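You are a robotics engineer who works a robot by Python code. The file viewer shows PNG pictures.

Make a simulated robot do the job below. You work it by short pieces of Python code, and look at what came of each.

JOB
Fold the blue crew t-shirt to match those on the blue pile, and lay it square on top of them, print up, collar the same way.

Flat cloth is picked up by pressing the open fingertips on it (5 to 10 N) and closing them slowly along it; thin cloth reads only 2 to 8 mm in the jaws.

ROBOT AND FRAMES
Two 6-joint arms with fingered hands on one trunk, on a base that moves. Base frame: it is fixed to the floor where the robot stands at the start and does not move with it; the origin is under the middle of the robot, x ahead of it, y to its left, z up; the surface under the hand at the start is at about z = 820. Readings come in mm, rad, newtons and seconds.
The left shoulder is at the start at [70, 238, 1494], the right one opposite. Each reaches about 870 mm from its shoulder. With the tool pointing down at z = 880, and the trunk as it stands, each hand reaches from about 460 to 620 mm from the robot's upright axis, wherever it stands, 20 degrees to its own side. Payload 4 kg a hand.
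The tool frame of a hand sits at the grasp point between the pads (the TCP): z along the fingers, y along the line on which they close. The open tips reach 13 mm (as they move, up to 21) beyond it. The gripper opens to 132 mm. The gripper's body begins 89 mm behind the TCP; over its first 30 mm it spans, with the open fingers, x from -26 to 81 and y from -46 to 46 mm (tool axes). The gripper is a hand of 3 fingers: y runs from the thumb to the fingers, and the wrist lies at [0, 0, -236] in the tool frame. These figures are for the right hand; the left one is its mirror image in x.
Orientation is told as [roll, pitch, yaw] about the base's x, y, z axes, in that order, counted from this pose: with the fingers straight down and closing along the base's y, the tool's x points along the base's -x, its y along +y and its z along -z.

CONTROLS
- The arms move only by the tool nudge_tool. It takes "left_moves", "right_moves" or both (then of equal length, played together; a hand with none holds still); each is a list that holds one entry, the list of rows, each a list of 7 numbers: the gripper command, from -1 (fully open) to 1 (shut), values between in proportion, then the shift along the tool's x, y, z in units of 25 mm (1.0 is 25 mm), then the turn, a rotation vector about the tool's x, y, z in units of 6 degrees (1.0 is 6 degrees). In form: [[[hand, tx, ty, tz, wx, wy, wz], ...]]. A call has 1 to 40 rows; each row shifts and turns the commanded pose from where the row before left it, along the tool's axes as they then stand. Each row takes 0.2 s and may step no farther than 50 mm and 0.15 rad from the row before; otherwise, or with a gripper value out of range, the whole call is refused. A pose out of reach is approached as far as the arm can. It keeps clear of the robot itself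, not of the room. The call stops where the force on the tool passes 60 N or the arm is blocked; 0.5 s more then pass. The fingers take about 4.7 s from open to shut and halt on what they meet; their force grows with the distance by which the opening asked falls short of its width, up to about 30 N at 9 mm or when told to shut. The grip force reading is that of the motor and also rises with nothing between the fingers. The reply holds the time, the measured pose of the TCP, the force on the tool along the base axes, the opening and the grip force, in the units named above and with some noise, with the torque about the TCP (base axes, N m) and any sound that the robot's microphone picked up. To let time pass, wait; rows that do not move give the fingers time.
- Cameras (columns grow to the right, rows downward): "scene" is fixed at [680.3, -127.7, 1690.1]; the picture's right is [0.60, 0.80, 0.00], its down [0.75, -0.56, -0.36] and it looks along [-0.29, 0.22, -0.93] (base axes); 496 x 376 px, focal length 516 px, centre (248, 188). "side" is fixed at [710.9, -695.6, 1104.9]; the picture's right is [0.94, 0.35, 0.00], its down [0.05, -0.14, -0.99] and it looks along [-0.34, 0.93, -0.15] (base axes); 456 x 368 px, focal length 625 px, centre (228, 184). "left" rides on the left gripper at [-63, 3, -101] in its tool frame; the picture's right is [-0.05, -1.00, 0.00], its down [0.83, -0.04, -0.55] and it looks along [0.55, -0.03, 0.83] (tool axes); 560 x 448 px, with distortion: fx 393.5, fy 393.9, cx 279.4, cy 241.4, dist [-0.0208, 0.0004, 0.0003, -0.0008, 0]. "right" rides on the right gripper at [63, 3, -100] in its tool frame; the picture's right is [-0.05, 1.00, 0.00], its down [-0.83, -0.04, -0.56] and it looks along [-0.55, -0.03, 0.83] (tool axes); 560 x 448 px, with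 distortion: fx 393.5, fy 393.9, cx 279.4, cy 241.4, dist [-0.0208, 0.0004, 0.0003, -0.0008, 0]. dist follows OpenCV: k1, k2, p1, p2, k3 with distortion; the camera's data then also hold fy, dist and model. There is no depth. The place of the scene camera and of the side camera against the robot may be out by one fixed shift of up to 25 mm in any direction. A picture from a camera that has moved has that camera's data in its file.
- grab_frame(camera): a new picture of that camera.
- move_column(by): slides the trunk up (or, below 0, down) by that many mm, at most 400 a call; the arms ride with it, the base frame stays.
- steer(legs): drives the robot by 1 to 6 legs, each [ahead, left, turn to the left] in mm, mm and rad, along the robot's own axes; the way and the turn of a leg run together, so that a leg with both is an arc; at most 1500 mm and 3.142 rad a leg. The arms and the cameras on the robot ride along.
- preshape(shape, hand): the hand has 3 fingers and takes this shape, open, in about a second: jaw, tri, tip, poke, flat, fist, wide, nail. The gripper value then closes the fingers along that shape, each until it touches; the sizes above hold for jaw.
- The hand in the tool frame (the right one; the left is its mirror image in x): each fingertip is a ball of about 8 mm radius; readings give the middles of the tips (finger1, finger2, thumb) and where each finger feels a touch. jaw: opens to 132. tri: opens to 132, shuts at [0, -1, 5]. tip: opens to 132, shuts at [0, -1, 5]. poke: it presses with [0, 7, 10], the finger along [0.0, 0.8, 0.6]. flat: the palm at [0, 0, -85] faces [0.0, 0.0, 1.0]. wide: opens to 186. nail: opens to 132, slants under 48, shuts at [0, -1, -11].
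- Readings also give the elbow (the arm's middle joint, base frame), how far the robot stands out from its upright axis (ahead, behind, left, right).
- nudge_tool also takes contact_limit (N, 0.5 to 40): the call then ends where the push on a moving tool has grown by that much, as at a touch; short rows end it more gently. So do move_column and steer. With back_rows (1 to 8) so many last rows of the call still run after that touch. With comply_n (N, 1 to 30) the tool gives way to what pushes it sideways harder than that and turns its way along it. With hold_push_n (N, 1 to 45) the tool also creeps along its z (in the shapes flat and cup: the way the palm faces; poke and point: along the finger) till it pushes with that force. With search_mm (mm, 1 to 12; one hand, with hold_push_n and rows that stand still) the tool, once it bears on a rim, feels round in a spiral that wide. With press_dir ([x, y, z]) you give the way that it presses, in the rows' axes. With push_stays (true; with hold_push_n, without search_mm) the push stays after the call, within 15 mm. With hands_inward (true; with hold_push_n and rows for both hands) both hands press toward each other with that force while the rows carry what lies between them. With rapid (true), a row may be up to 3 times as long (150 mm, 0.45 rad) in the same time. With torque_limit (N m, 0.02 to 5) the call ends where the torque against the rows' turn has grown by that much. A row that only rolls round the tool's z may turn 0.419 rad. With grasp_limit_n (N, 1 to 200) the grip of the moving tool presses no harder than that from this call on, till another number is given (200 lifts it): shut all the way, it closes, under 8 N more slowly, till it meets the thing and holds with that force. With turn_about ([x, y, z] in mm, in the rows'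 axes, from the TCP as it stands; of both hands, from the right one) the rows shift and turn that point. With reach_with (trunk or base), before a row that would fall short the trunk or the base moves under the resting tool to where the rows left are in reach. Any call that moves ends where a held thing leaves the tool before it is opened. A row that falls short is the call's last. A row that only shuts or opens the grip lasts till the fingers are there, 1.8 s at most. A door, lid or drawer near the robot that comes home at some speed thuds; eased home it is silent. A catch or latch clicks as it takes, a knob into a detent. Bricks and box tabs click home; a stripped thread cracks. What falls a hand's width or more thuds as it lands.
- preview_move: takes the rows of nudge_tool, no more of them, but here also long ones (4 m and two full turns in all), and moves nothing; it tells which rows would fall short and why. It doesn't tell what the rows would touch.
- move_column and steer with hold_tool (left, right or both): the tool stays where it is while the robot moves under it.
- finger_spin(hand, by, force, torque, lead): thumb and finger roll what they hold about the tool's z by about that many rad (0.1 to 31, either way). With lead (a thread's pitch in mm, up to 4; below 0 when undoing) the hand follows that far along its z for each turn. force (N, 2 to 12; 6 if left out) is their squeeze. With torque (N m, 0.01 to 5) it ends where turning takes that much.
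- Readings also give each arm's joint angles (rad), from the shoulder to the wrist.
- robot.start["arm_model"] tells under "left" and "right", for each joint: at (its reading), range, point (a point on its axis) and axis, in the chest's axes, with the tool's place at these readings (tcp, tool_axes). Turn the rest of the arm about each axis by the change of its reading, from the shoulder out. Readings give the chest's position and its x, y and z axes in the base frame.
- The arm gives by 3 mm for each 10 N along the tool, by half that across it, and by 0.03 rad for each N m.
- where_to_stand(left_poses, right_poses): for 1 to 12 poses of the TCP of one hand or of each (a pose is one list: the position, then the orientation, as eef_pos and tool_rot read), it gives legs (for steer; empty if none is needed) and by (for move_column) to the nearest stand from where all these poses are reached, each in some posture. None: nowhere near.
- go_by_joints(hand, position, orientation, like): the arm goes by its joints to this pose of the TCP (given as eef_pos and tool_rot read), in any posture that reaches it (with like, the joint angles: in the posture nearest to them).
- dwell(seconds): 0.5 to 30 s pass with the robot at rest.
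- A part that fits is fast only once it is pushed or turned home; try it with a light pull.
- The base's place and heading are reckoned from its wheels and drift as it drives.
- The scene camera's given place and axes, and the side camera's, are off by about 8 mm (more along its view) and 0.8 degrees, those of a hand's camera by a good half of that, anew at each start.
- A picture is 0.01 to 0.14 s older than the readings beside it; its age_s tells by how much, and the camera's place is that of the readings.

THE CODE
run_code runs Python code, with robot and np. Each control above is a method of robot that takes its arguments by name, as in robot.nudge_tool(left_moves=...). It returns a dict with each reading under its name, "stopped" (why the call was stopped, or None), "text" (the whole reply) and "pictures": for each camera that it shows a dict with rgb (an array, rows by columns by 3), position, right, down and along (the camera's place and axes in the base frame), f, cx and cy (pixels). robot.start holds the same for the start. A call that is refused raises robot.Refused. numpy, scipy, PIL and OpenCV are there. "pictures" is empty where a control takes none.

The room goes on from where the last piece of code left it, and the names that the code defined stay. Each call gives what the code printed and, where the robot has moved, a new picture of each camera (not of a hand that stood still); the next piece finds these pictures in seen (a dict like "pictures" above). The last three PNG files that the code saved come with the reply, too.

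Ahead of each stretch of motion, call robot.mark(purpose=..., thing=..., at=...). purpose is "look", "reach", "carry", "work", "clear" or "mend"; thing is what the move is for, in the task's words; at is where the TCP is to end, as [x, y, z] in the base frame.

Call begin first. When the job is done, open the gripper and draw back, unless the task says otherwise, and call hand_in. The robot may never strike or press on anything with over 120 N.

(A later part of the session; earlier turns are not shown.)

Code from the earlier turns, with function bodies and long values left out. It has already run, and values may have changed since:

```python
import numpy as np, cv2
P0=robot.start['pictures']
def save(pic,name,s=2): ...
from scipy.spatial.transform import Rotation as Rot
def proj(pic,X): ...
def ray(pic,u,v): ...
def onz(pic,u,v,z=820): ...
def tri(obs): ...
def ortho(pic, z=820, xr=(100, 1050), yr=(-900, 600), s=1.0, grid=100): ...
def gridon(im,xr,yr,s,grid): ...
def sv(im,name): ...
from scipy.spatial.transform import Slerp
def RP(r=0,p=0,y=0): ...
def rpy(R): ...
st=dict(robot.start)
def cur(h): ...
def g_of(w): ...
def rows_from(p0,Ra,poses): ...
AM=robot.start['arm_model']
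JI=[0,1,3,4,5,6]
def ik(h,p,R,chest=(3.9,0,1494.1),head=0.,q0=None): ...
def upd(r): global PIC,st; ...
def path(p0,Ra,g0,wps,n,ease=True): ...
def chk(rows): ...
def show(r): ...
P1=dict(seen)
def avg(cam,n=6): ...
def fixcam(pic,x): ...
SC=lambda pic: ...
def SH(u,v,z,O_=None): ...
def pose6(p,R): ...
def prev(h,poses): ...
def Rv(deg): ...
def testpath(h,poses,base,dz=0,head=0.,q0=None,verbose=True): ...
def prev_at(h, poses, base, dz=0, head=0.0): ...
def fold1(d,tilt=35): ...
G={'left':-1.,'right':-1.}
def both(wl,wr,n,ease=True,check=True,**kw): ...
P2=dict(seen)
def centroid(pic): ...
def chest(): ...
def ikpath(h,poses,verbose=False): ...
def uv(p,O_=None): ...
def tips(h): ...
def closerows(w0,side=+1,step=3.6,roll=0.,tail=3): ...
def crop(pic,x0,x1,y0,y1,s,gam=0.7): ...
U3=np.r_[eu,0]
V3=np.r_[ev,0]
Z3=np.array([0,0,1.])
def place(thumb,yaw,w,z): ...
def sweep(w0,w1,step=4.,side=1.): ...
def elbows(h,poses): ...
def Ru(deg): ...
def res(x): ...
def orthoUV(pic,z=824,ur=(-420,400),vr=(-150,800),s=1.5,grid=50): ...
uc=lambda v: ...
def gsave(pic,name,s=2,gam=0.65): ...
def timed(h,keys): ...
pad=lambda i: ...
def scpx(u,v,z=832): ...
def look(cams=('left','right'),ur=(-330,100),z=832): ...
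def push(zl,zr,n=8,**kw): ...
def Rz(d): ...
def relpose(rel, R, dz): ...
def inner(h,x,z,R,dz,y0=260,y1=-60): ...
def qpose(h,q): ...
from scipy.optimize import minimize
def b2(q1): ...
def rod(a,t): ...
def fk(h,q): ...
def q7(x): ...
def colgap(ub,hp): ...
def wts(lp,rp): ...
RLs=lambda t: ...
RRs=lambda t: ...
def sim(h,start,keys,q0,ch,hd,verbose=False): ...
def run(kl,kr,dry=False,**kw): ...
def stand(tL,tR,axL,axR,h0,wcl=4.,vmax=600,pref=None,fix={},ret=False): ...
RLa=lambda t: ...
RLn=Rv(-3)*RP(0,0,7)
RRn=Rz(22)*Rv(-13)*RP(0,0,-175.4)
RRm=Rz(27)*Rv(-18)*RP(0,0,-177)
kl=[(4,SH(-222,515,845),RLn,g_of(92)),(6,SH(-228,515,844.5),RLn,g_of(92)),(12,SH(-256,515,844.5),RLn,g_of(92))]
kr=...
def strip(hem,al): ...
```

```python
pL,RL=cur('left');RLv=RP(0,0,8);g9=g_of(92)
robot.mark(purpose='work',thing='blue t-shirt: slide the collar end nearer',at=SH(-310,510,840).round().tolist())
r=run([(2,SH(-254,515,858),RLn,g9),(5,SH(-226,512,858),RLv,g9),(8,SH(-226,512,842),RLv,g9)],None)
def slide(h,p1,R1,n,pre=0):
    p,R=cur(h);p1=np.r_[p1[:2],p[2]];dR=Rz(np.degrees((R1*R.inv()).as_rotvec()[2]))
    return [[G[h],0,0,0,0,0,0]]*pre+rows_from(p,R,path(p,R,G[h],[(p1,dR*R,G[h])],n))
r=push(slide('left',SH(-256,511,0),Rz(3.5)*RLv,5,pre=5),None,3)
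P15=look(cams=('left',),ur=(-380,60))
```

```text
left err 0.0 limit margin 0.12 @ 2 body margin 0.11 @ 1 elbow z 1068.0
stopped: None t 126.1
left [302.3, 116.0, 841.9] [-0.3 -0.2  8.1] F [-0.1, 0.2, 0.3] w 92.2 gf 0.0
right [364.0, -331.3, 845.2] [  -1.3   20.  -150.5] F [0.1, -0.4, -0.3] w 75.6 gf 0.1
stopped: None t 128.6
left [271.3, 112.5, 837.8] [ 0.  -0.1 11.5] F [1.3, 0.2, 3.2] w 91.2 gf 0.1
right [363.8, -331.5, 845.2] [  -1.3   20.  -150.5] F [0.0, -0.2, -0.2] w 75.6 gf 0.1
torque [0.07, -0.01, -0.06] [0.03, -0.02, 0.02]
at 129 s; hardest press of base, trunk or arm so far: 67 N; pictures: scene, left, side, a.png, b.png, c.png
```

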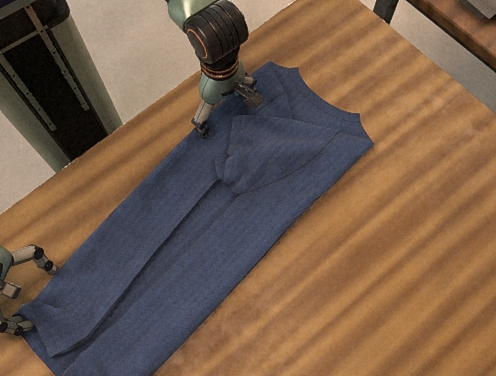

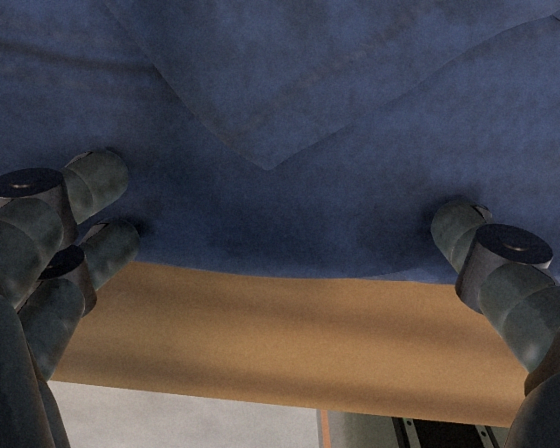

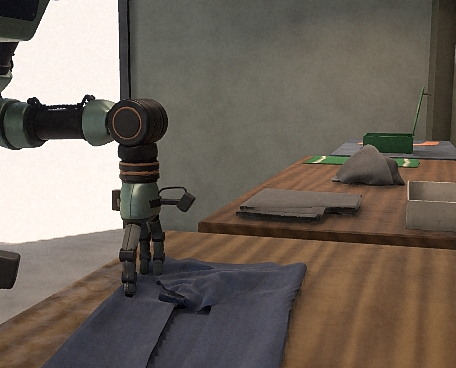

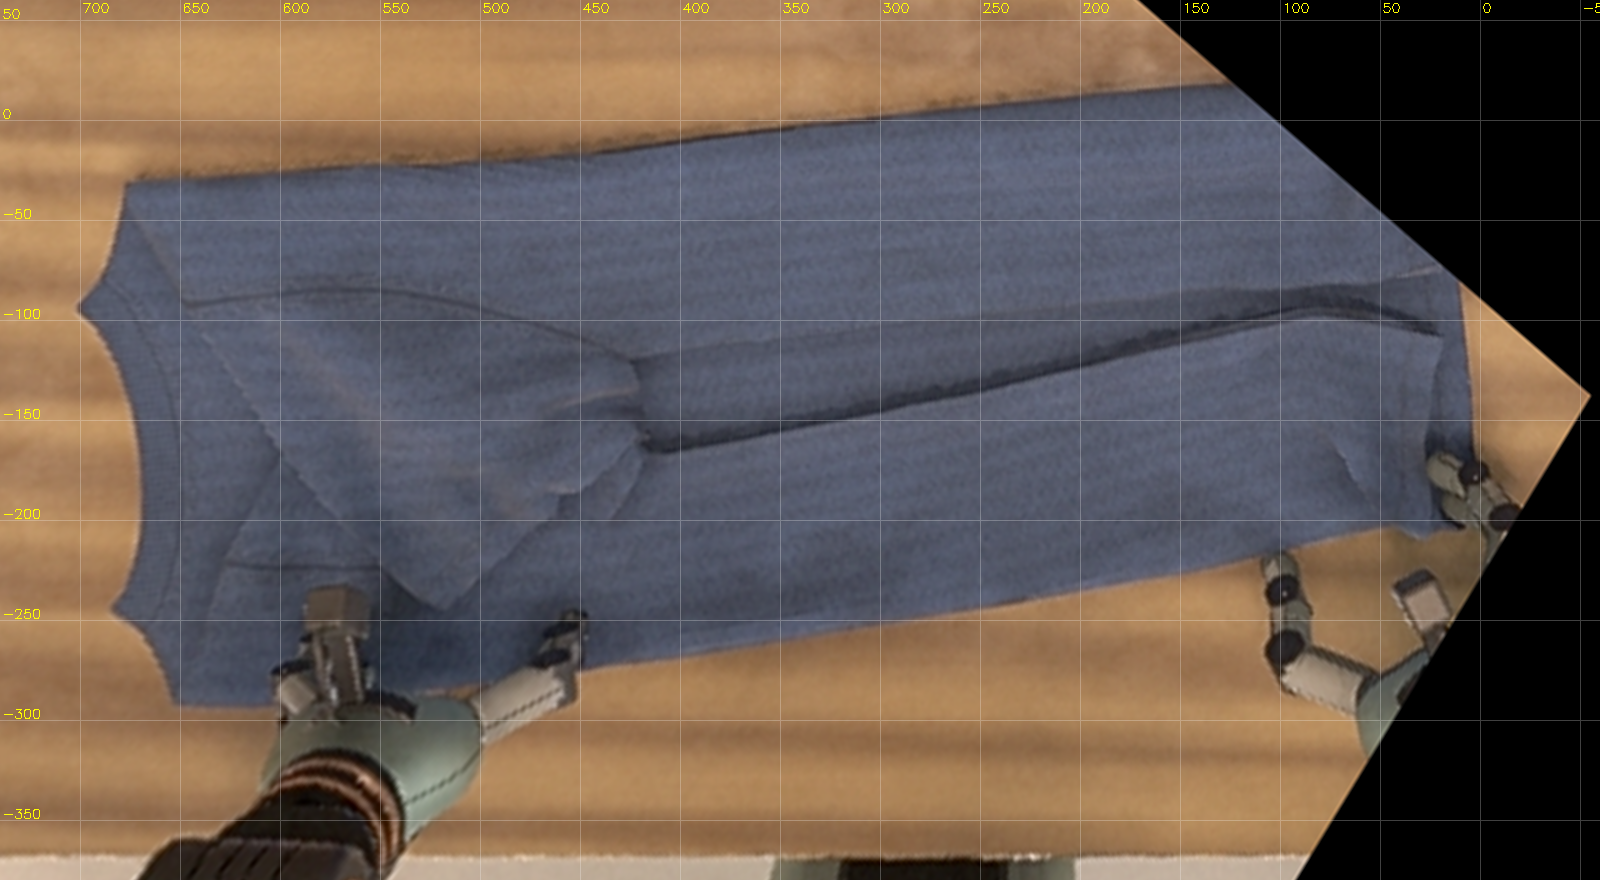

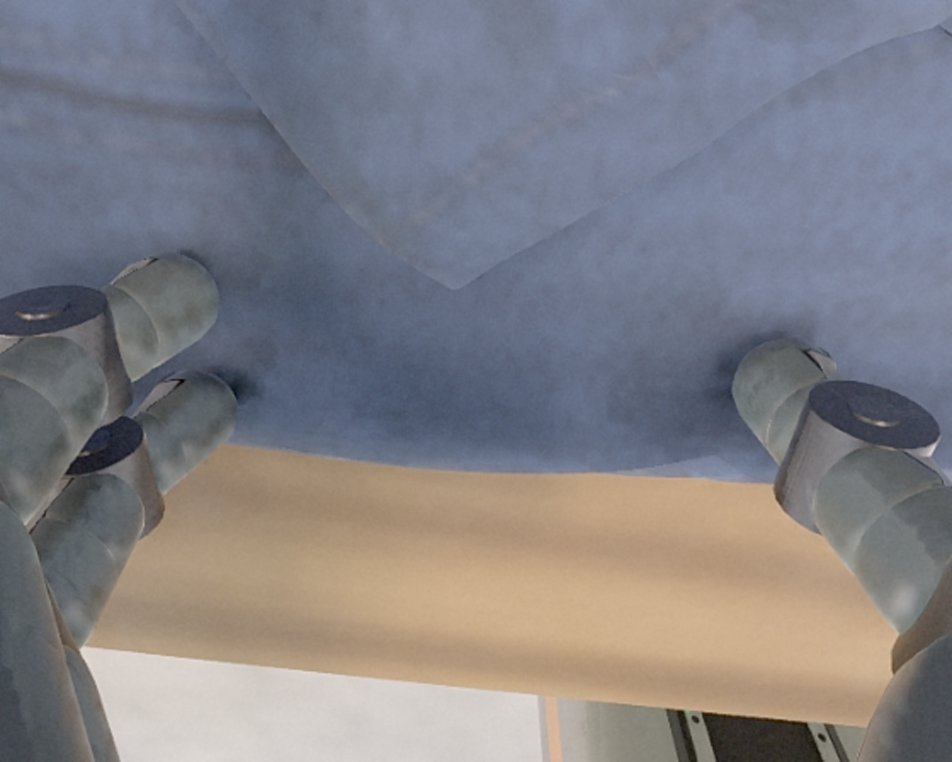

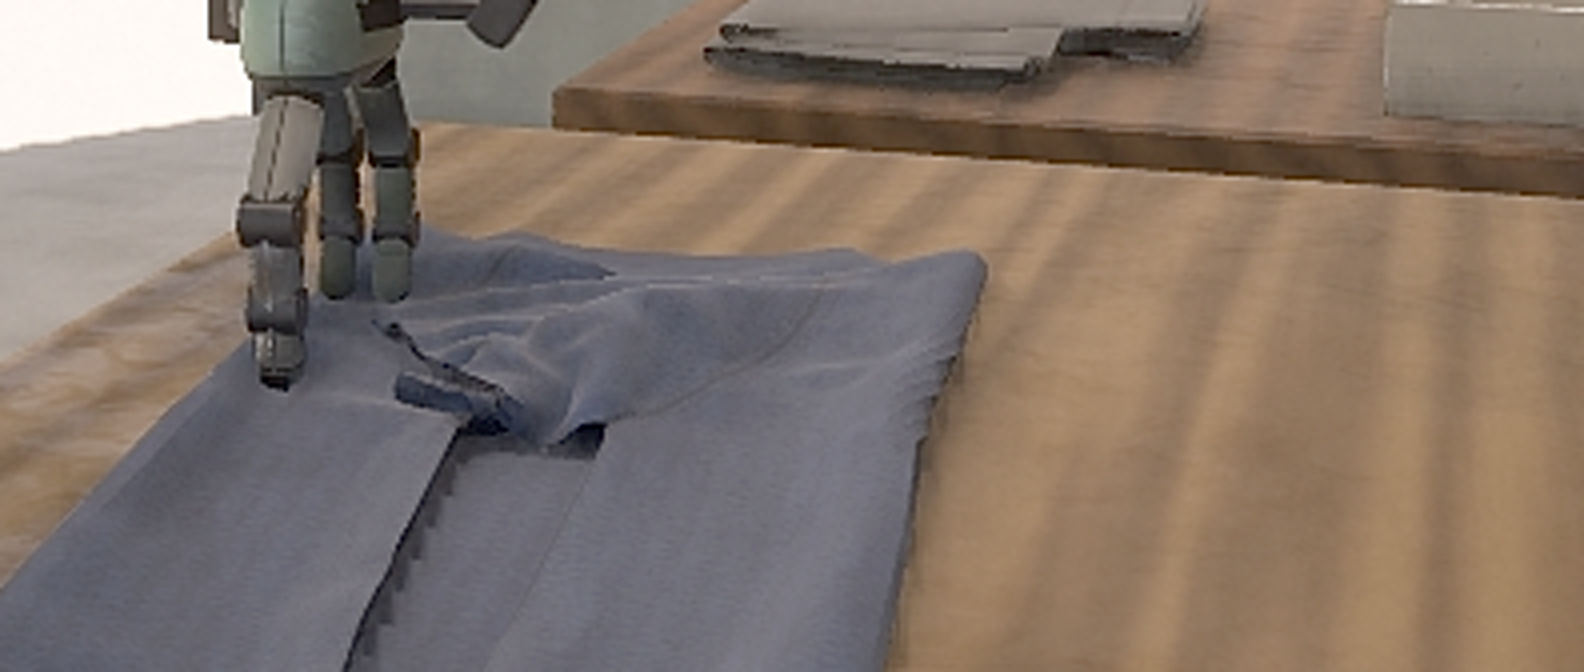

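```python
r=push(slide('left',SH(-304,504,0),Rz(9)*RLv,7),None,3)
pL,RL=cur('left');pR,RR=cur('right')
robot.mark(purpose='clear',thing='blue t-shirt',at=(pL+Z3*75).round().tolist())
r=run([(2,pL+Z3*18,RL,g9),(6,pL+Z3*70+U3*20,Rv(-8)*RL,g9)],[(2,pR+Z3*18,RR,g_of(76)),(6,pR+Z3*65+U3*10-V3*15,RR,g_of(70))])
P16=look(cams=('right',),ur=(-380,60))
```

```text
stopped: None t 130.6
left [224.4, 101.5, 838.1] [ 0.1  0.  17.2] F [1.6, 0.2, 3.3] w 92.6 gf 0.0
right [363.7, -331.5, 845.3] [  -1.3   20.  -150.5] F [0.0, -0.2, -0.3] w 75.6 gf 0.0
torque [0.05, 0.03, -0.05] [0.04, -0.02, 0.01]
left err 28.4 limit margin 0.0 @ 4 body margin -0.14 @ 6 elbow z 1126.0
right err 0.0 limit margin 0.09 @ 6 body margin 0.26 @ 1 elbow z 1075.0
left hand would fall short: row 4, 5, 6 (row 4: joint 3 at its end (1 is at the shoulder); short by 4.0 mm and 0.0 rad; the last pose is in reach with the trunk moved by 50.0 mm; with reach_with the robot looks for a place from which the rows are in reach)
left fingertips at the last pose, as now bent (base frame): [[240.0, 159.0, 901.0], [218.0, 151.0, 899.0], [261.0, 51.0, 905.0]]
right fingertips at the last pose, as now bent (base frame): [[409.0, -378.0, 909.0], [389.0, -389.0, 901.0], [353.0, -303.0, 908.0]]
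Traceback (most recent call last):
  File "code66", line 5, in <module>
    r=run([(2,pL+Z3*18,RL,g9),(6,pL+Z3*70+U3*20,Rv(-8)*RL,g9)],[(2,pR+Z3*18,RR,g_of(76)),(6,pR+Z3*65+U3*10-V3*15,RR,g_of(70))])
  File "code56", line 22, in run
    if not dry: raise RuntimeError('short')
                ^^^^^^^^^^^^^^^^^^^^^^^^^^^
RuntimeError: short
at 131 s; hardest press of base, trunk or arm so far: 67 N; pictures: scene, left, side
```

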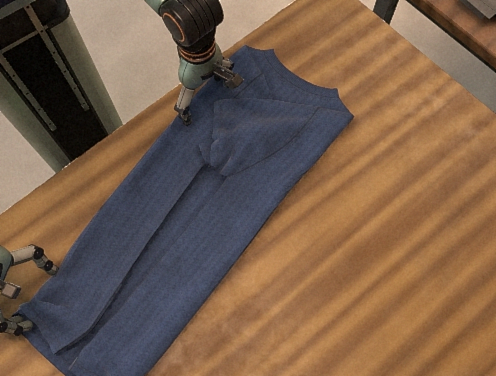

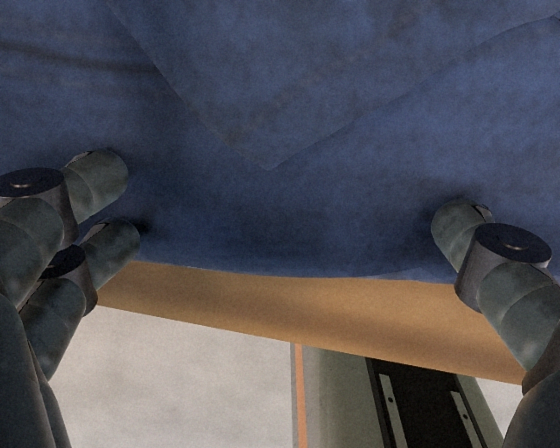

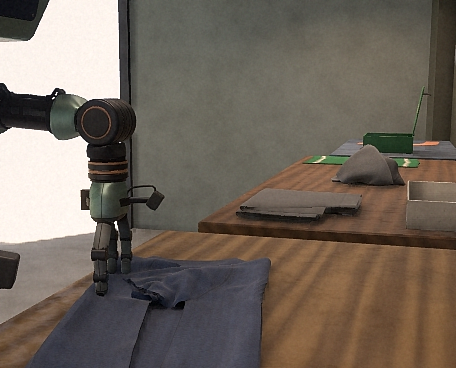

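```python
P16={k:avg(k,5) for k in('scene','right')}
im=orthoUV(SC(P16['scene']),z=829,ur=(-400,60),vr=(-60,740),s=2);sv(im,'a.png')
c=SC(P16['scene'])
for n,a in dict(colN=(274,49.5),colF=(336,88.5),shN=(246,45.5),shF=(354,116),far=(144,375),hem=(69,375)).items():print(n,uv(onz(c,*a,826)).round())
```

```text
colN [-308.  680.]
colF [-163.  710.]
shN [-353.  645.]
shF [-97. 694.]
far [ 10. 115.]
hem [-68.  26.]
at 131 s; hardest press of base, trunk or arm so far: 67 N; pictures: a.png
```

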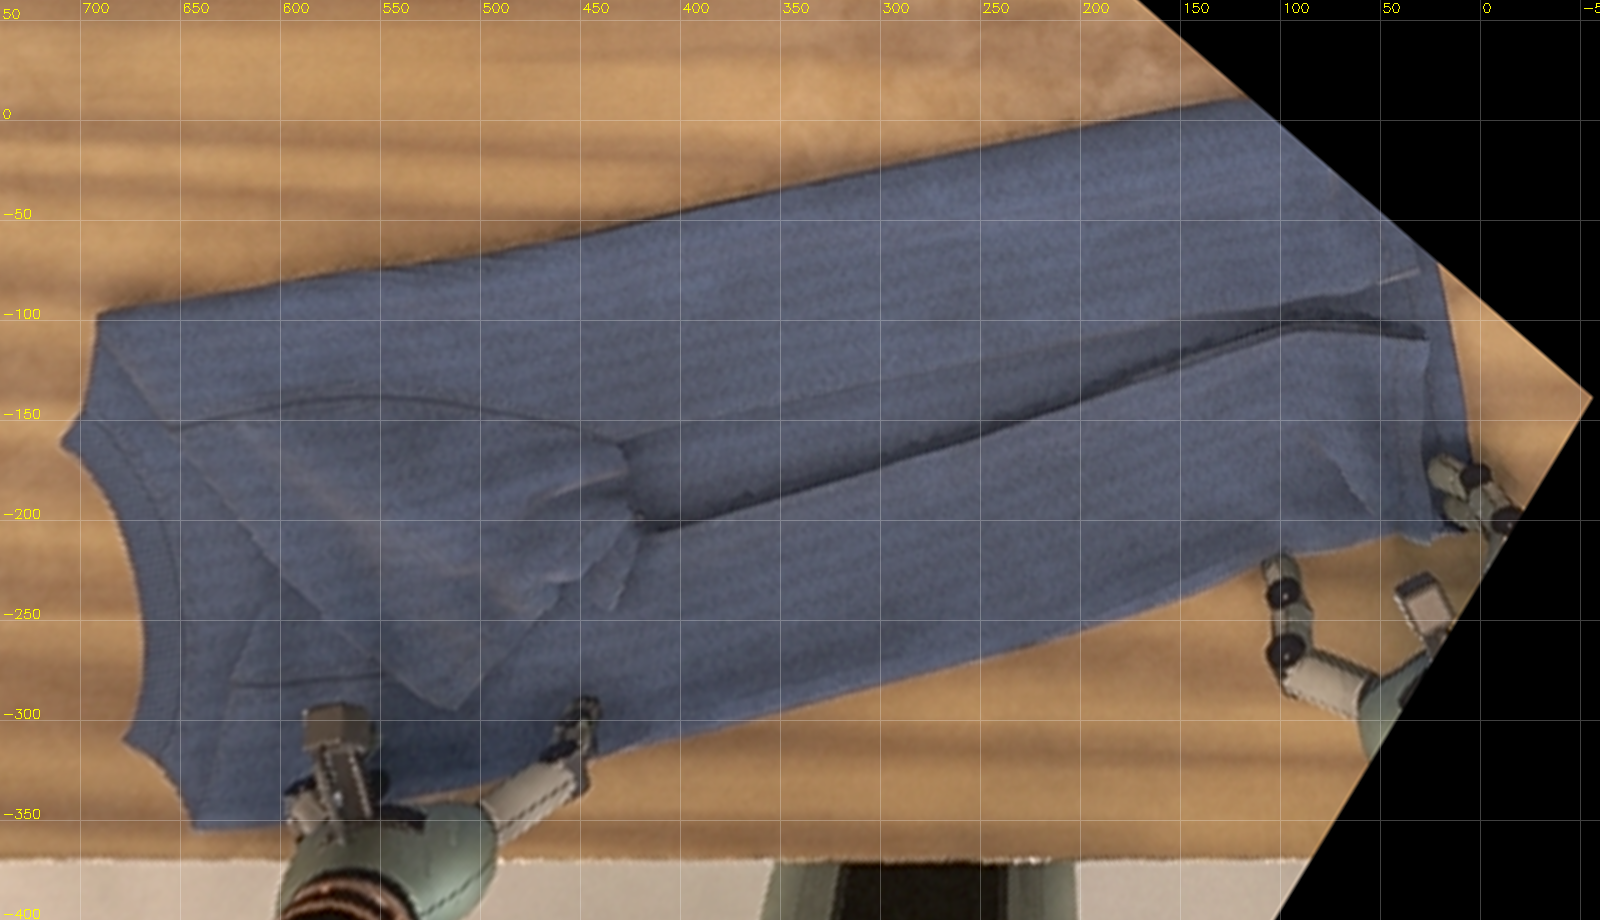

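```python
def probe(u,v,hdeg):
    Z=Rz(hdeg+4.6);b=SH(u,v,0);lp=[];rp=[]
    for x,y,z,t in [(760,300,1100,-60),(330,560,1000,0),(430,230,950,0),(60,700,1100,0)]:
        lp.append((b+Z.apply([x,y,z]),Z*RP(0,t,-60)));rp.append((b+Z.apply([x,-y,z]),Z*RP(0,t,-120)))
    return wts(lp,rp)
for u,v in [(-700,850),(-620,850),(-560,850),(-500,850),(-440,850),(-560,750),(-500,700),(-560,950),(-500,1050),(-360,-260),(-360,-330),(-420,-400)]:
    print((u,v),probe(u,v,-35 if v>0 else -5))
```

```text
(-700, 850) None
(-620, 850) None
(-560, 850) None
(-500, 850) None
(-440, 850) None
(-560, 750) None
(-500, 700) None
(-560, 950) None
(-500, 1050) None
(-360, -260) None
(-360, -330) None
(-420, -400) None
at 131 s; hardest press of base, trunk or arm so far: 67 N; pictures: scene, side
```

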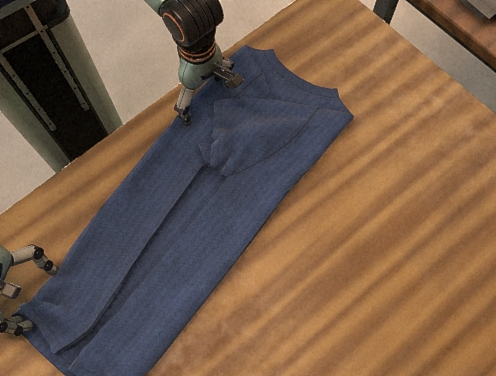

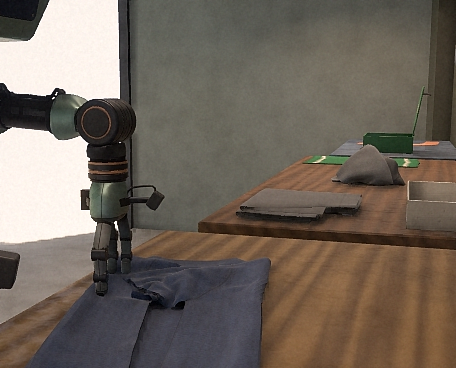

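```python
c=SC(P0['scene']);sv(crop(P0['scene'],50,190,70,180,9,.7),'a.png')
for z in (100,200,300):
    print(z,[onz(c,u/3,v/3,z)[:2].round().tolist() for u,v in [(203,495),(200,465),(215,425),(252,396),(457,276),(480,275),(500,281)]])
print(st['stands out'])
```

```text
100 [[-239.0, -217.0], [-274.0, -201.0], [-307.0, -163.0], [-314.0, -110.0], [-307.0, 165.0], [-292.0, 187.0], [-271.0, 202.0]]
200 [[-181.0, -212.0], [-214.0, -197.0], [-245.0, -161.0], [-252.0, -112.0], [-245.0, 146.0], [-231.0, 167.0], [-211.0, 181.0]]
300 [[-124.0, -206.0], [-154.0, -193.0], [-183.0, -159.0], [-189.0, -113.0], [-183.0, 127.0], [-170.0, 147.0], [-152.0, 160.0]]
[340.0, 270.0, 300.0, 330.0]
at 131 s; hardest press of base, trunk or arm so far: 67 N; pictures: a.png
```

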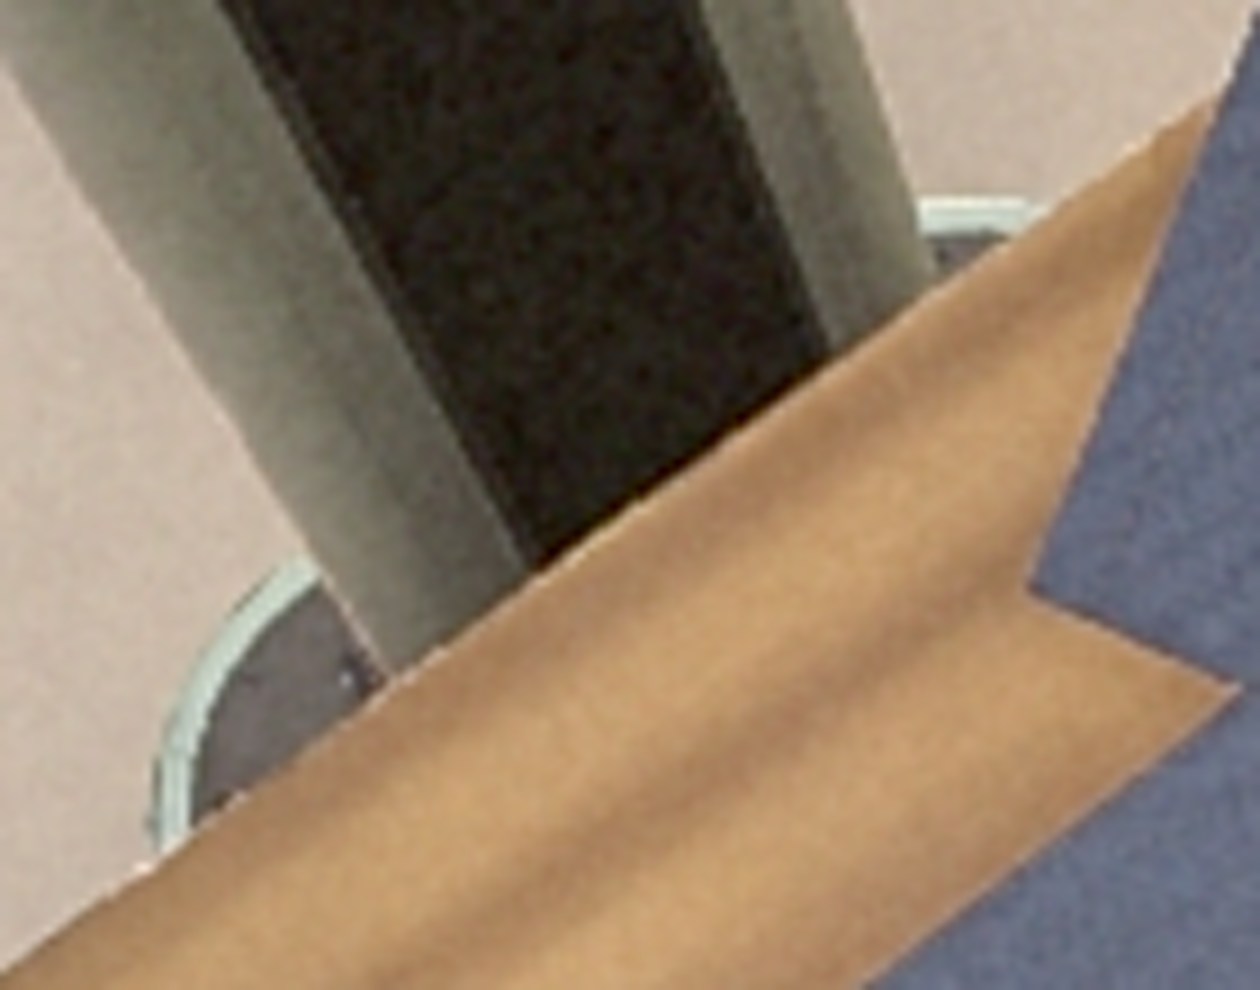

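```python
f,d,n=strip((-93,19),11.9)
for dz in (-250,-300):
    print('B');stand(f(100,35,842),f(-100,35,842),(*d,-.1),(*-d,-.1),-0.6,vmax=1200,fix=dict(u=-600,dz=dz))
    print('C');stand(f(100,368,845),f(-100,368,845),(*-n,-.1),(*-n,-.1),-0.6,vmax=1200,fix=dict(u=-675,dz=dz))
```

```text
B
True 0.11 base u,v -600 444 head -37 dz -250
    left z [ 0.   -0.23 -0.97] y [ 0.97  0.24 -0.06] q [ 1.09 -0.21  0.38  0.06 -1.32  1.07]
    right z [ 0.04  0.21 -0.98] y [-0.97 -0.22 -0.09] q [ 0.64 -0.23  1.2   0.03 -1.93  2.42]
C
True 0.278 base u,v -675 774 head -38 dz -250
    left z [ 0.29 -0.02 -0.96] y [ 0.04 -1.    0.04] q [ 1.08 -0.32  0.38 -0.38 -1.31 -0.52]
    right z [-0.1   0.19 -0.98] y [ 0.18 -0.96 -0.2 ] q [ 0.8  -0.27  0.92 -0.06 -1.92  0.91]
B
True 0.089 base u,v -600 486 head -43 dz -300
    left z [-0.01 -0.21 -0.98] y [ 0.97  0.24 -0.06] q [ 1.18 -0.15  0.38  0.08 -1.42  1.13]
    right z [ 0.04  0.19 -0.98] y [-0.97 -0.22 -0.08] q [ 0.84 -0.28  1.01 -0.   -1.93  2.38]
C
True 0.215 base u,v -675 816 head -45 dz -300
    left z [ 0.25 -0.01 -0.97] y [ 0.08 -1.    0.03] q [ 1.18 -0.23  0.38 -0.29 -1.43 -0.47]
    right z [-0.07  0.18 -0.98] y [ 0.19 -0.96 -0.19] q [ 1.06 -0.32  0.6  -0.03 -1.83  0.87]
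at 131 s; hardest press of base, trunk or arm so far: 67 N; pictures: none, as the robot has not moved
```

```python
RT=Rz(4.6)   # table axes -> base axes
def T2B(p): return SH(p[0],p[1],p[2])
def best(h,stance,p,Rdes,q0,w=(1,1,1),bm=0.04,em=0.3,verbose=True):
    """stance (u,v,head deg,dz) and p, Rdes in table axes; w: weights on tool x,y,z"""
    ub,vb,hp,dz=stance;Z=rod([0,0,1],np.radians(hp));c=np.array([ub,vb,1494+dz]);Rd=Rdes.as_matrix()
    def F(x):
        a,Rm,pt=fk(h,q7(x));return c+Z@(a+[5,0,0]),Z@Rm,c+pt@Z.T
    cost=lambda x:float(np.sum(((F(x)[1]-Rd)**2).sum(0)*np.array(w)))
    bd=[(AM[h]['range'][i][0]+(em if i==3 else 0.07),AM[h]['range'][i][1]-0.07) for i in JI]
    s=minimize(cost,np.clip(q0,[b[0] for b in bd],[b[1] for b in bd]),method='SLSQP',bounds=bd,constraints=[dict(type='eq',fun=lambda x:(F(x)[0]-p)/100),dict(type='ineq',fun=lambda x:np.r_[x[1]-b2(x[0])-bm,(F(x)[2][3][2]-905)/100])],options=dict(maxiter=150))
    Rm=F(s.x)[1]
    if verbose:print(h,s.success,np.round(p),'off',round(np.degrees((Rot.from_matrix(Rm)*Rdes.inv()).magnitude())),'x',(SB.T@Rm[:,0]).round(2),'y',(SB.T@Rm[:,1]).round(2),'z',(SB.T@Rm[:,2]).round(2),'q',s.x.round(2))
    return Rot.from_matrix(Rm),s.x
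D3=np.r_[d,0];N3=np.r_[n,0];SB=np.array([D3,N3,Z3]).T
def frame(x=None,y=None,z=None):
    z=np.array(z,float);z/=np.linalg.norm(z)
    if x is not None: x=np.array(x,float);x-=z*(x@z);x/=np.linalg.norm(x);y=np.cross(z,x)
    else: y=np.array(y,float);y-=z*(y@z);y/=np.linalg.norm(y);x=np.cross(y,z)
    return Rot.from_matrix(SB@np.array([x,y,z]).T)
S1=(-600,455,-38,-270)
qL=np.array([1.1,-.2,.4,0,-1.3,1.07]);qR=np.array([.7,-.23,1.1,0,-1.9,2.4])
RL0,qL=best('left',S1,f(100,35,842),frame(y=(1,0,-.1),z=(-.1,0,-1)),qL,w=(1,3,1))
RR0,qR=best('right',S1,f(-100,35,842),frame(y=(-1,0,-.1),z=(.1,0,-1)),qR,w=(1,3,1))
for t,z in ((100,1000),(130,1020),(160,885),(200,885),(230,885)):
    a,qL=best('left',S1,f(105,t,z),frame(x=(0,.2,-1),z=(-.15,-1,-.25)),qL)
    b,qR=best('right',S1,f(-105,t,z),frame(x=(0,.3 if z<900 else 0,1),z=(.7,-.7,-.3)),qR,w=(2,0,1))
```

```text
left True [ -2.  74. 842.] off 12 x [-0.02  0.98 -0.2 ] y [ 1.    0.01 -0.04] z [-0.04 -0.2  -0.98] q [ 1.15 -0.21  0.33  0.05 -1.34  1.06]
right True [-198.   33.  842.] off 12 x [ 0.02 -0.98 -0.19] y [-0.99  0.01 -0.16] z [ 0.15  0.19 -0.97] q [ 0.64 -0.22  1.27  0.08 -1.94  2.42]
left True [ -11.  139. 1000.] off 0 x [ 0.01  0.24 -0.97] y [ 0.99 -0.14 -0.03] z [-0.14 -0.96 -0.24] q [ 0.36  0.15  1.68  1.11 -1.08  0.76]
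right True [-216.   95. 1000.] off 42 x [ 0.19 -0.2   0.96] y [-0.07 -0.98 -0.19] z [ 0.98 -0.03 -0.2 ] q [-0.05 -0.11  2.18  0.87 -1.16  0.95]
left True [ -17.  168. 1020.] off 0 x [ 0.01  0.24 -0.97] y [ 0.99 -0.14 -0.03] z [-0.14 -0.96 -0.24] q [ 0.32  0.24  1.79  1.16 -1.09  0.84]
right True [-223.  125. 1020.] off 50 x [ 0.19 -0.21  0.96] y [ 0.06 -0.97 -0.22] z [ 0.98  0.1  -0.18] q [-0.02 -0.11  2.21  0.97 -1.27  0.95]
left True [-23. 197. 885.] off 0 x [ 0.01  0.24 -0.97] y [ 0.99 -0.14 -0.03] z [-0.14 -0.96 -0.24] q [ 0.14  0.25  1.58  1.39 -0.93  0.42]
right True [-229.  154.  885.] off 59 x [ 0.4  -0.03  0.92] y [ 0.25 -0.96 -0.13] z [ 0.88  0.28 -0.37] q [-0.05 -0.11  1.94  0.97 -1.38  0.57]
left True [-31. 236. 885.] off 0 x [ 0.01  0.24 -0.97] y [ 0.99 -0.14 -0.03] z [-0.14 -0.96 -0.24] q [ 0.04  0.36  1.67  1.5  -0.89  0.42]
right True [-237.  193.  885.] off 70 x [ 0.3  -0.07  0.95] y [ 0.42 -0.89 -0.2 ] z [ 0.86  0.46 -0.24] q [-0.05 -0.11  1.83  1.18 -1.45  0.45]
left True [-38. 266. 885.] off 0 x [ 0.01  0.24 -0.97] y [ 0.99 -0.14 -0.03] z [-0.14 -0.96 -0.24] q [-0.04  0.45  1.73  1.6  -0.85  0.4 ]
right True [-243.  222.  885.] off 84 x [ 0.19 -0.18  0.96] y [ 0.6  -0.76 -0.26] z [ 0.78  0.62 -0.03] q [-0.   -0.11  1.62  1.42 -1.55  0.32]
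at 131 s; hardest press of base, trunk or arm so far: 67 N; pictures: none, as the robot has not moved
```

```python
c=SC(P1['scene']);sd=P16['side'] if 'side' in P16 else P0['side']
print('our left corner by side cam',uv(onz(sd,163,230.5,823)))
for z in (823,850,880,900,920):
    print(z,'corner',uv(onz(sd,198.5,222,z)).round(),'front edge',uv(onz(sd,455,236,z)).round(),'near edge end',uv(onz(sd,308,156,z)).round(),'towel',uv(onz(sd,237,214,z+5)).round())
for z in (0,200,400,600,700,780):print('leg at z',z,uv(onz(c,1170/3,70/3,z)).round(),uv(onz(c,1135/3,0,z)).round(),uv(onz(c,1195/3,0,z)).round(),'| left cam',uv(onz(P0['left'],90,438,z)).round(),uv(onz(P2['left'],80,443,z)).round())
sv(crop(P1['scene'],340,496,0,130,7,.6),'a.png')
```

```text
our left corner by side cam [-353.24628213  846.43784249]
823 corner [-310.  947.] front edge [222. 957.] near edge end [-292. 2440.] towel [-245. 1033.]
850 corner [-269.  825.] front edge [212. 833.] near edge end [-253. 2175.] towel [-210.  900.]
880 corner [-223.  689.] front edge [201. 697.] near edge end [-210. 1880.] towel [-171.  753.]
900 corner [-193.  598.] front edge [193. 605.] near edge end [-181. 1683.] towel [-145.  654.]
920 corner [-163.  508.] front edge [186. 514.] near edge end [-152. 1487.] towel [-118.  556.]
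leg at z 0 [-515. 1537.] [-626. 1586.] [-572. 1647.] | left cam [-1986.  1766.] [-1989.  1717.]
leg at z 200 [-438. 1383.] [-536. 1426.] [-489. 1480.] | left cam [-1638.  1579.] [-1631.  1517.]
leg at z 400 [-362. 1229.] [-447. 1266.] [-406. 1313.] | left cam [-1290.  1393.] [-1272.  1318.]
leg at z 600 [-286. 1075.] [-357. 1106.] [-323. 1146.] | left cam [-942. 1206.] [-914. 1118.]
leg at z 700 [-248.  998.] [-313. 1027.] [-281. 1062.] | left cam [-768. 1113.] [-735. 1018.]
leg at z 780 [-217.  936.] [-277.  963.] [-248.  995.] | left cam [-629. 1039.] [-591.  938.]
at 131 s; hardest press of base, trunk or arm so far: 67 N; pictures: a.png
```

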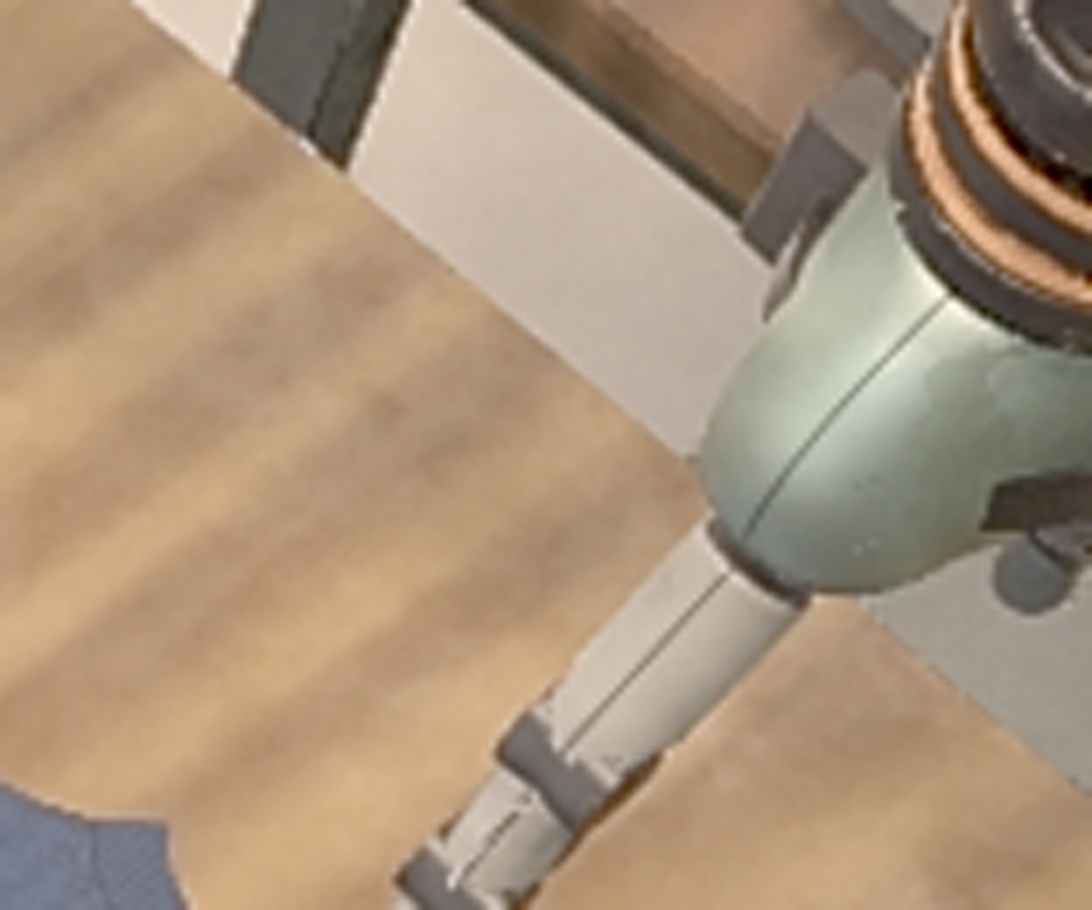

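```python
def stance_now():
    x,y,h=st['robot x, y, heading'];a=uv(np.array([x,y,0]));return (a[0],a[1],np.degrees(h)-4.6,st['chest position'][2]-1494)
def carry_pose(p,R,Sa,Sb):
    """pose in table axes at stance Sa -> the same arm posture at stance Sb"""
    Z=Rz(Sb[2]-Sa[2]);return Z.apply(np.array(p,float)-[Sa[0],Sa[1],Sa[3]])+[Sb[0],Sb[1],Sb[3]],Z*R
def key(i,p,R,g): return (i,T2B(p),RT*R,g)
def leg_to(S):
    S0=stance_now();th=np.radians(S[2]-S0[2]);D_=Rz(-S0[2]).apply([S[0]-S0[0],S[1]-S0[1],0])[:2]
    V=np.eye(2) if abs(th)<1e-4 else np.array([[np.sin(th),-(1-np.cos(th))],[1-np.cos(th),np.sin(th)]])/th
    a=np.linalg.solve(V,D_);return [float(a[0]),float(a[1]),float(th)]
S0=stance_now();print(S0,leg_to(S1))
pLp,pRp=f(92,45,900),f(-98,45,900)
RLp,_=best('left',S1,pLp,frame(y=(1,0,-.05),z=(0,-.2,-1)),np.array([1.1,-.2,.4,0,-1.3,1.07]),w=(1,3,1),bm=0.06,em=0.45)
RRp,_=best('right',S1,pRp,frame(y=(-1,0,-.15),z=(.25,.2,-1)),np.array([.7,-.23,1.1,0,-1.9,2.4]),w=(1,3,1),bm=0.06)
aL=carry_pose(pLp,RLp,S1,S0);aR=carry_pose(pRp,RRp,S1,S0);print(T2B(aL[0]),T2B(aR[0]))
pL,RL=cur('left');pR,RR=cur('right');g44=g_of(44)
def mid(R1,R2,t): return Slerp([0,1],Rot.concatenate([R1,R2]))(t)
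eL=key(22,*aL,g44);eR=key(22,*aR,g44)
kl=[(2,pL+Z3*16+U3*3,RL,g_of(92)),(6,pL+Z3*48+U3*75+V3*8,Rv(-5)*Rz(-8)*RL,g_of(80)),(14,np.array([570,60,975.]),Rv(-12)*mid(RL,eL[2],.62),g_of(55)),eL]
kr=[(2,pR+Z3*16,RR,g_of(76)),(6,pR+Z3*55+U3*35,Rv(-2)*mid(RR,eR[2],.15),g_of(68)),(14,np.array([540,-280,975.]),Rv(-10)*mid(RR,eR[2],.62),g_of(52)),eR]
run(kl,kr,dry=True)
```

```text
(np.float64(-478.17385132862023), np.float64(294.6080234138586), np.float64(-4.485408440973835), -141.5) [-174.13359941580842, 106.87111291440712, -0.5849399701661061]
left True [-12.  82. 900.] off 0 x [-0.01  0.98 -0.2 ] y [ 1.    0.01 -0.  ] z [ 0.   -0.2  -0.98] q [ 1.01 -0.25  0.79 -0.04 -1.64  1.08]
right True [-198.   43.  900.] off 12 x [ 0.03 -0.98 -0.18] y [-0.9   0.06 -0.43] z [ 0.43  0.18 -0.89] q [ 0.52 -0.17  1.61  0.33 -1.94  2.5 ]
[ 760.05052871  -51.6885496  1028.5       ] [ 637.95795376 -197.26809192 1028.5       ]
left err 0.0 limit margin 0.06 @ 4 body margin -0.06 @ 14 elbow z 1036.0
right err 0.0 limit margin 0.07 @ 21 body margin 0.06 @ 22 elbow z 1032.0
left hand would fall short: row 12, 13, 14 (row 12: the arm would meet the robot's body; short by 29.0 mm and 0.052 rad; another posture of the arm reaches the last pose; with reach_with the robot looks for a place from which the rows are in reach)
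left fingertips at the last pose, as now bent (base frame): [[804.0, -18.0, 1024.0], [786.0, -3.0, 1020.0], [726.0, -94.0, 1024.0]]
right fingertips at the last pose, as now bent (base frame): [[619.0, -231.0, 1002.0], [601.0, -217.0, 1006.0], [667.0, -163.0, 1044.0]]
at 131 s; hardest press of base, trunk or arm so far: 67 N; pictures: scene, side
```

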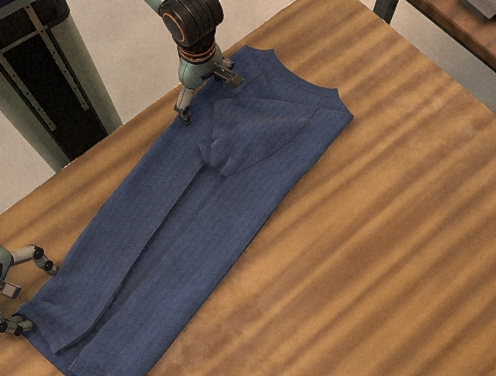

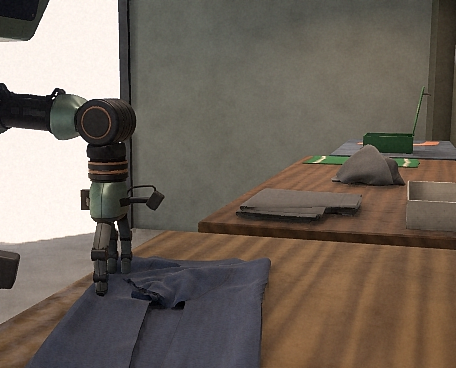

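```python
for k,v in st.items():
    if k not in('pictures','text'): print(k,v)
look()
print(pLp,pRp,RLp.as_matrix().round(2),RRp.as_matrix().round(2),S1 if 'S1' in globals() else None, SB.round(3), RT.as_euler('xyz',degrees=True))
```

```text
stopped None
time 130.6
left_eef_pos [224.4, 101.5, 838.1]
left_tool_rot [0.002, 0.0, 0.3]
left_contact_force [1.6, 0.2, 3.3]
left_torque [0.05, 0.03, -0.05]
left_grip_width 92.6
left_grasp_force 0.0
left_shape jaw
left_fingertips [[-11.3, 53.9, 5.7], [12.3, 54.2, 4.4], [-0.1, -54.7, 3.3]]
left_joint angles [-0.885, -0.134, 0.0, 2.382, -0.086, -1.496, 1.772]
left_elbow [-86.0, 73.0, 1128.0]
right_eef_pos [363.7, -331.5, 845.3]
right_tool_rot [-0.023, 0.349, -2.627]
right_contact_force [0.0, -0.2, -0.3]
right_torque [0.04, -0.02, 0.01]
right_grip_width 75.6
right_grasp_force 0.0
right_shape jaw
right_fingertips [[12.5, 46.4, 4.7], [-11.5, 46.2, 4.9], [0.1, -46.9, 4.2]]
right_joint angles [-0.621, 0.119, 0.0, 2.262, 0.267, -1.332, 1.114]
right_elbow [-20.0, -397.0, 1077.0]
trunk travel left (down, up) [-800.0, 140.0]
robot x, y, heading [67.4, -121.0, 0.002]
stands out [340.0, 270.0, 300.0, 330.0]
chest position [70.5, -121.7, 1352.5]
chest axes [[1.0, 0.0013, 0.0], [-0.0013, 1.0, 0.0004], [0.0, -0.0004, 1.0]]
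arm_model {'left': {'at': [0.52744, 0.09006, 0.0, 1.47847, 0.08622, -2.00521, 1.56067], 'range': [[-1.15192, 2.96706], [-0.40143, 2.56563], [0.0, 0.0], [0.03491, 2.51327], [-2.86234, 2.86234], [-2.00713, 2.00713], [-3.00197, 3.00197]], 'point': [[66.1, 167.9, 0.6], [66.1, 237.7, 0.6], [114.6, 246.3, -82.0], [253.4, 266.5, -259.7], [357.4, 270.0, -243.9], [551.6, 271.8, -152.8], [551.8, 271.7, -207.8]], 'axis': [[0.0, -1.0, 0.0], [0.8628, 0.0, 0.5056], [0.0, 0.0, 0.0], [0.0454, -0.996, -0.0775], [-0.9055, -0.0083, -0.4243], [0.0089, -1.0, 0.0005], [-0.0037, 0.0005, 1.0]], 'slides': [False, False, False, False, False, False, False], 'tcp': [552.5, 271.7, -389.2], 'tool_axes': [[-1.0, 0.0012, -0.0037], [0.0012, 1.0, -0.0005], [0.0037, -0.0005, -1.0]]}, 'right': {'at': [0.1501, 0.10455, 0.0, 1.74638, 0.10908, -1.89473, -1.5509], 'range': [[-1.15192, 2.96706], [-0.40143, 2.56563], [0.0, 0.0], [0.03491, 2.51327], [-2.86234, 2.86234], [-2.00713, 2.00713], [-3.00197, 3.00197]], 'point': [[66.1, -167.9, 0.6], [66.1, -237.7, 0.6], [80.7, -247.7, -93.9], [144.2, -271.1, -309.9], [249.4, -272.3, -305.6], [452.5, -268.4, -236.7], [452.7, -268.4, -291.7]], 'axis': [[0.0, -1.0, 0.0], [-0.9884, 0.0, -0.1521], [0.0, 0.0, 0.0], [-0.0159, -0.9945, 0.1031], [0.9467, 0.0182, 0.3215], [0.0192, -0.9998, 0.0001], [0.0034, 0.0, -1.0]], 'slides': [False, False, False, False, False, False, False], 'tcp': [453.3, -268.4, -473.0], 'tool_axes': [[-1.0, 0.0006, -0.0034], [0.0006, 1.0, 0.0], [0.0034, 0.0, -1.0]]}}
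right joints allow a turn about the tool's z of [1.745, -4.014]
left joints allow a turn about the tool's z of [4.712, -1.222]
left_mean force [-1.03, 0.28, 7.61]
right_mean force [0.92, -1.72, 7.23]
stopped in row 4 (left hand) the held thing left the tool; the commanded pose is now the measured one
the right upper arm leant on something, up to 67 N 
hardest press of base, trunk or arm so far 67 N
stops so far 1
stopped in row 11 (right hand) the arm was blocked (upper arm on the robot's body); the commanded pose is now the measured one
the right upper arm leant on something, up to 9 N 
[-12.25636171  82.00368939 900.        ] [-198.17306888   42.82489416  900.        ] [[-0.21  0.98  0.04]
 [ 0.96  0.22 -0.19]
 [-0.2  -0.   -0.98]] [[ 0.23 -0.89  0.38]
 [-0.96 -0.13  0.26]
 [-0.18 -0.43 -0.89]] (-600, 455, -38, -270) [[ 0.979 -0.206  0.   ]
 [ 0.206  0.979  0.   ]
 [ 0.     0.     1.   ]] [0.  0.  4.6]
at 131 s; hardest press of base, trunk or arm so far: 67 N; pictures: a.png, b.png, c.png
```

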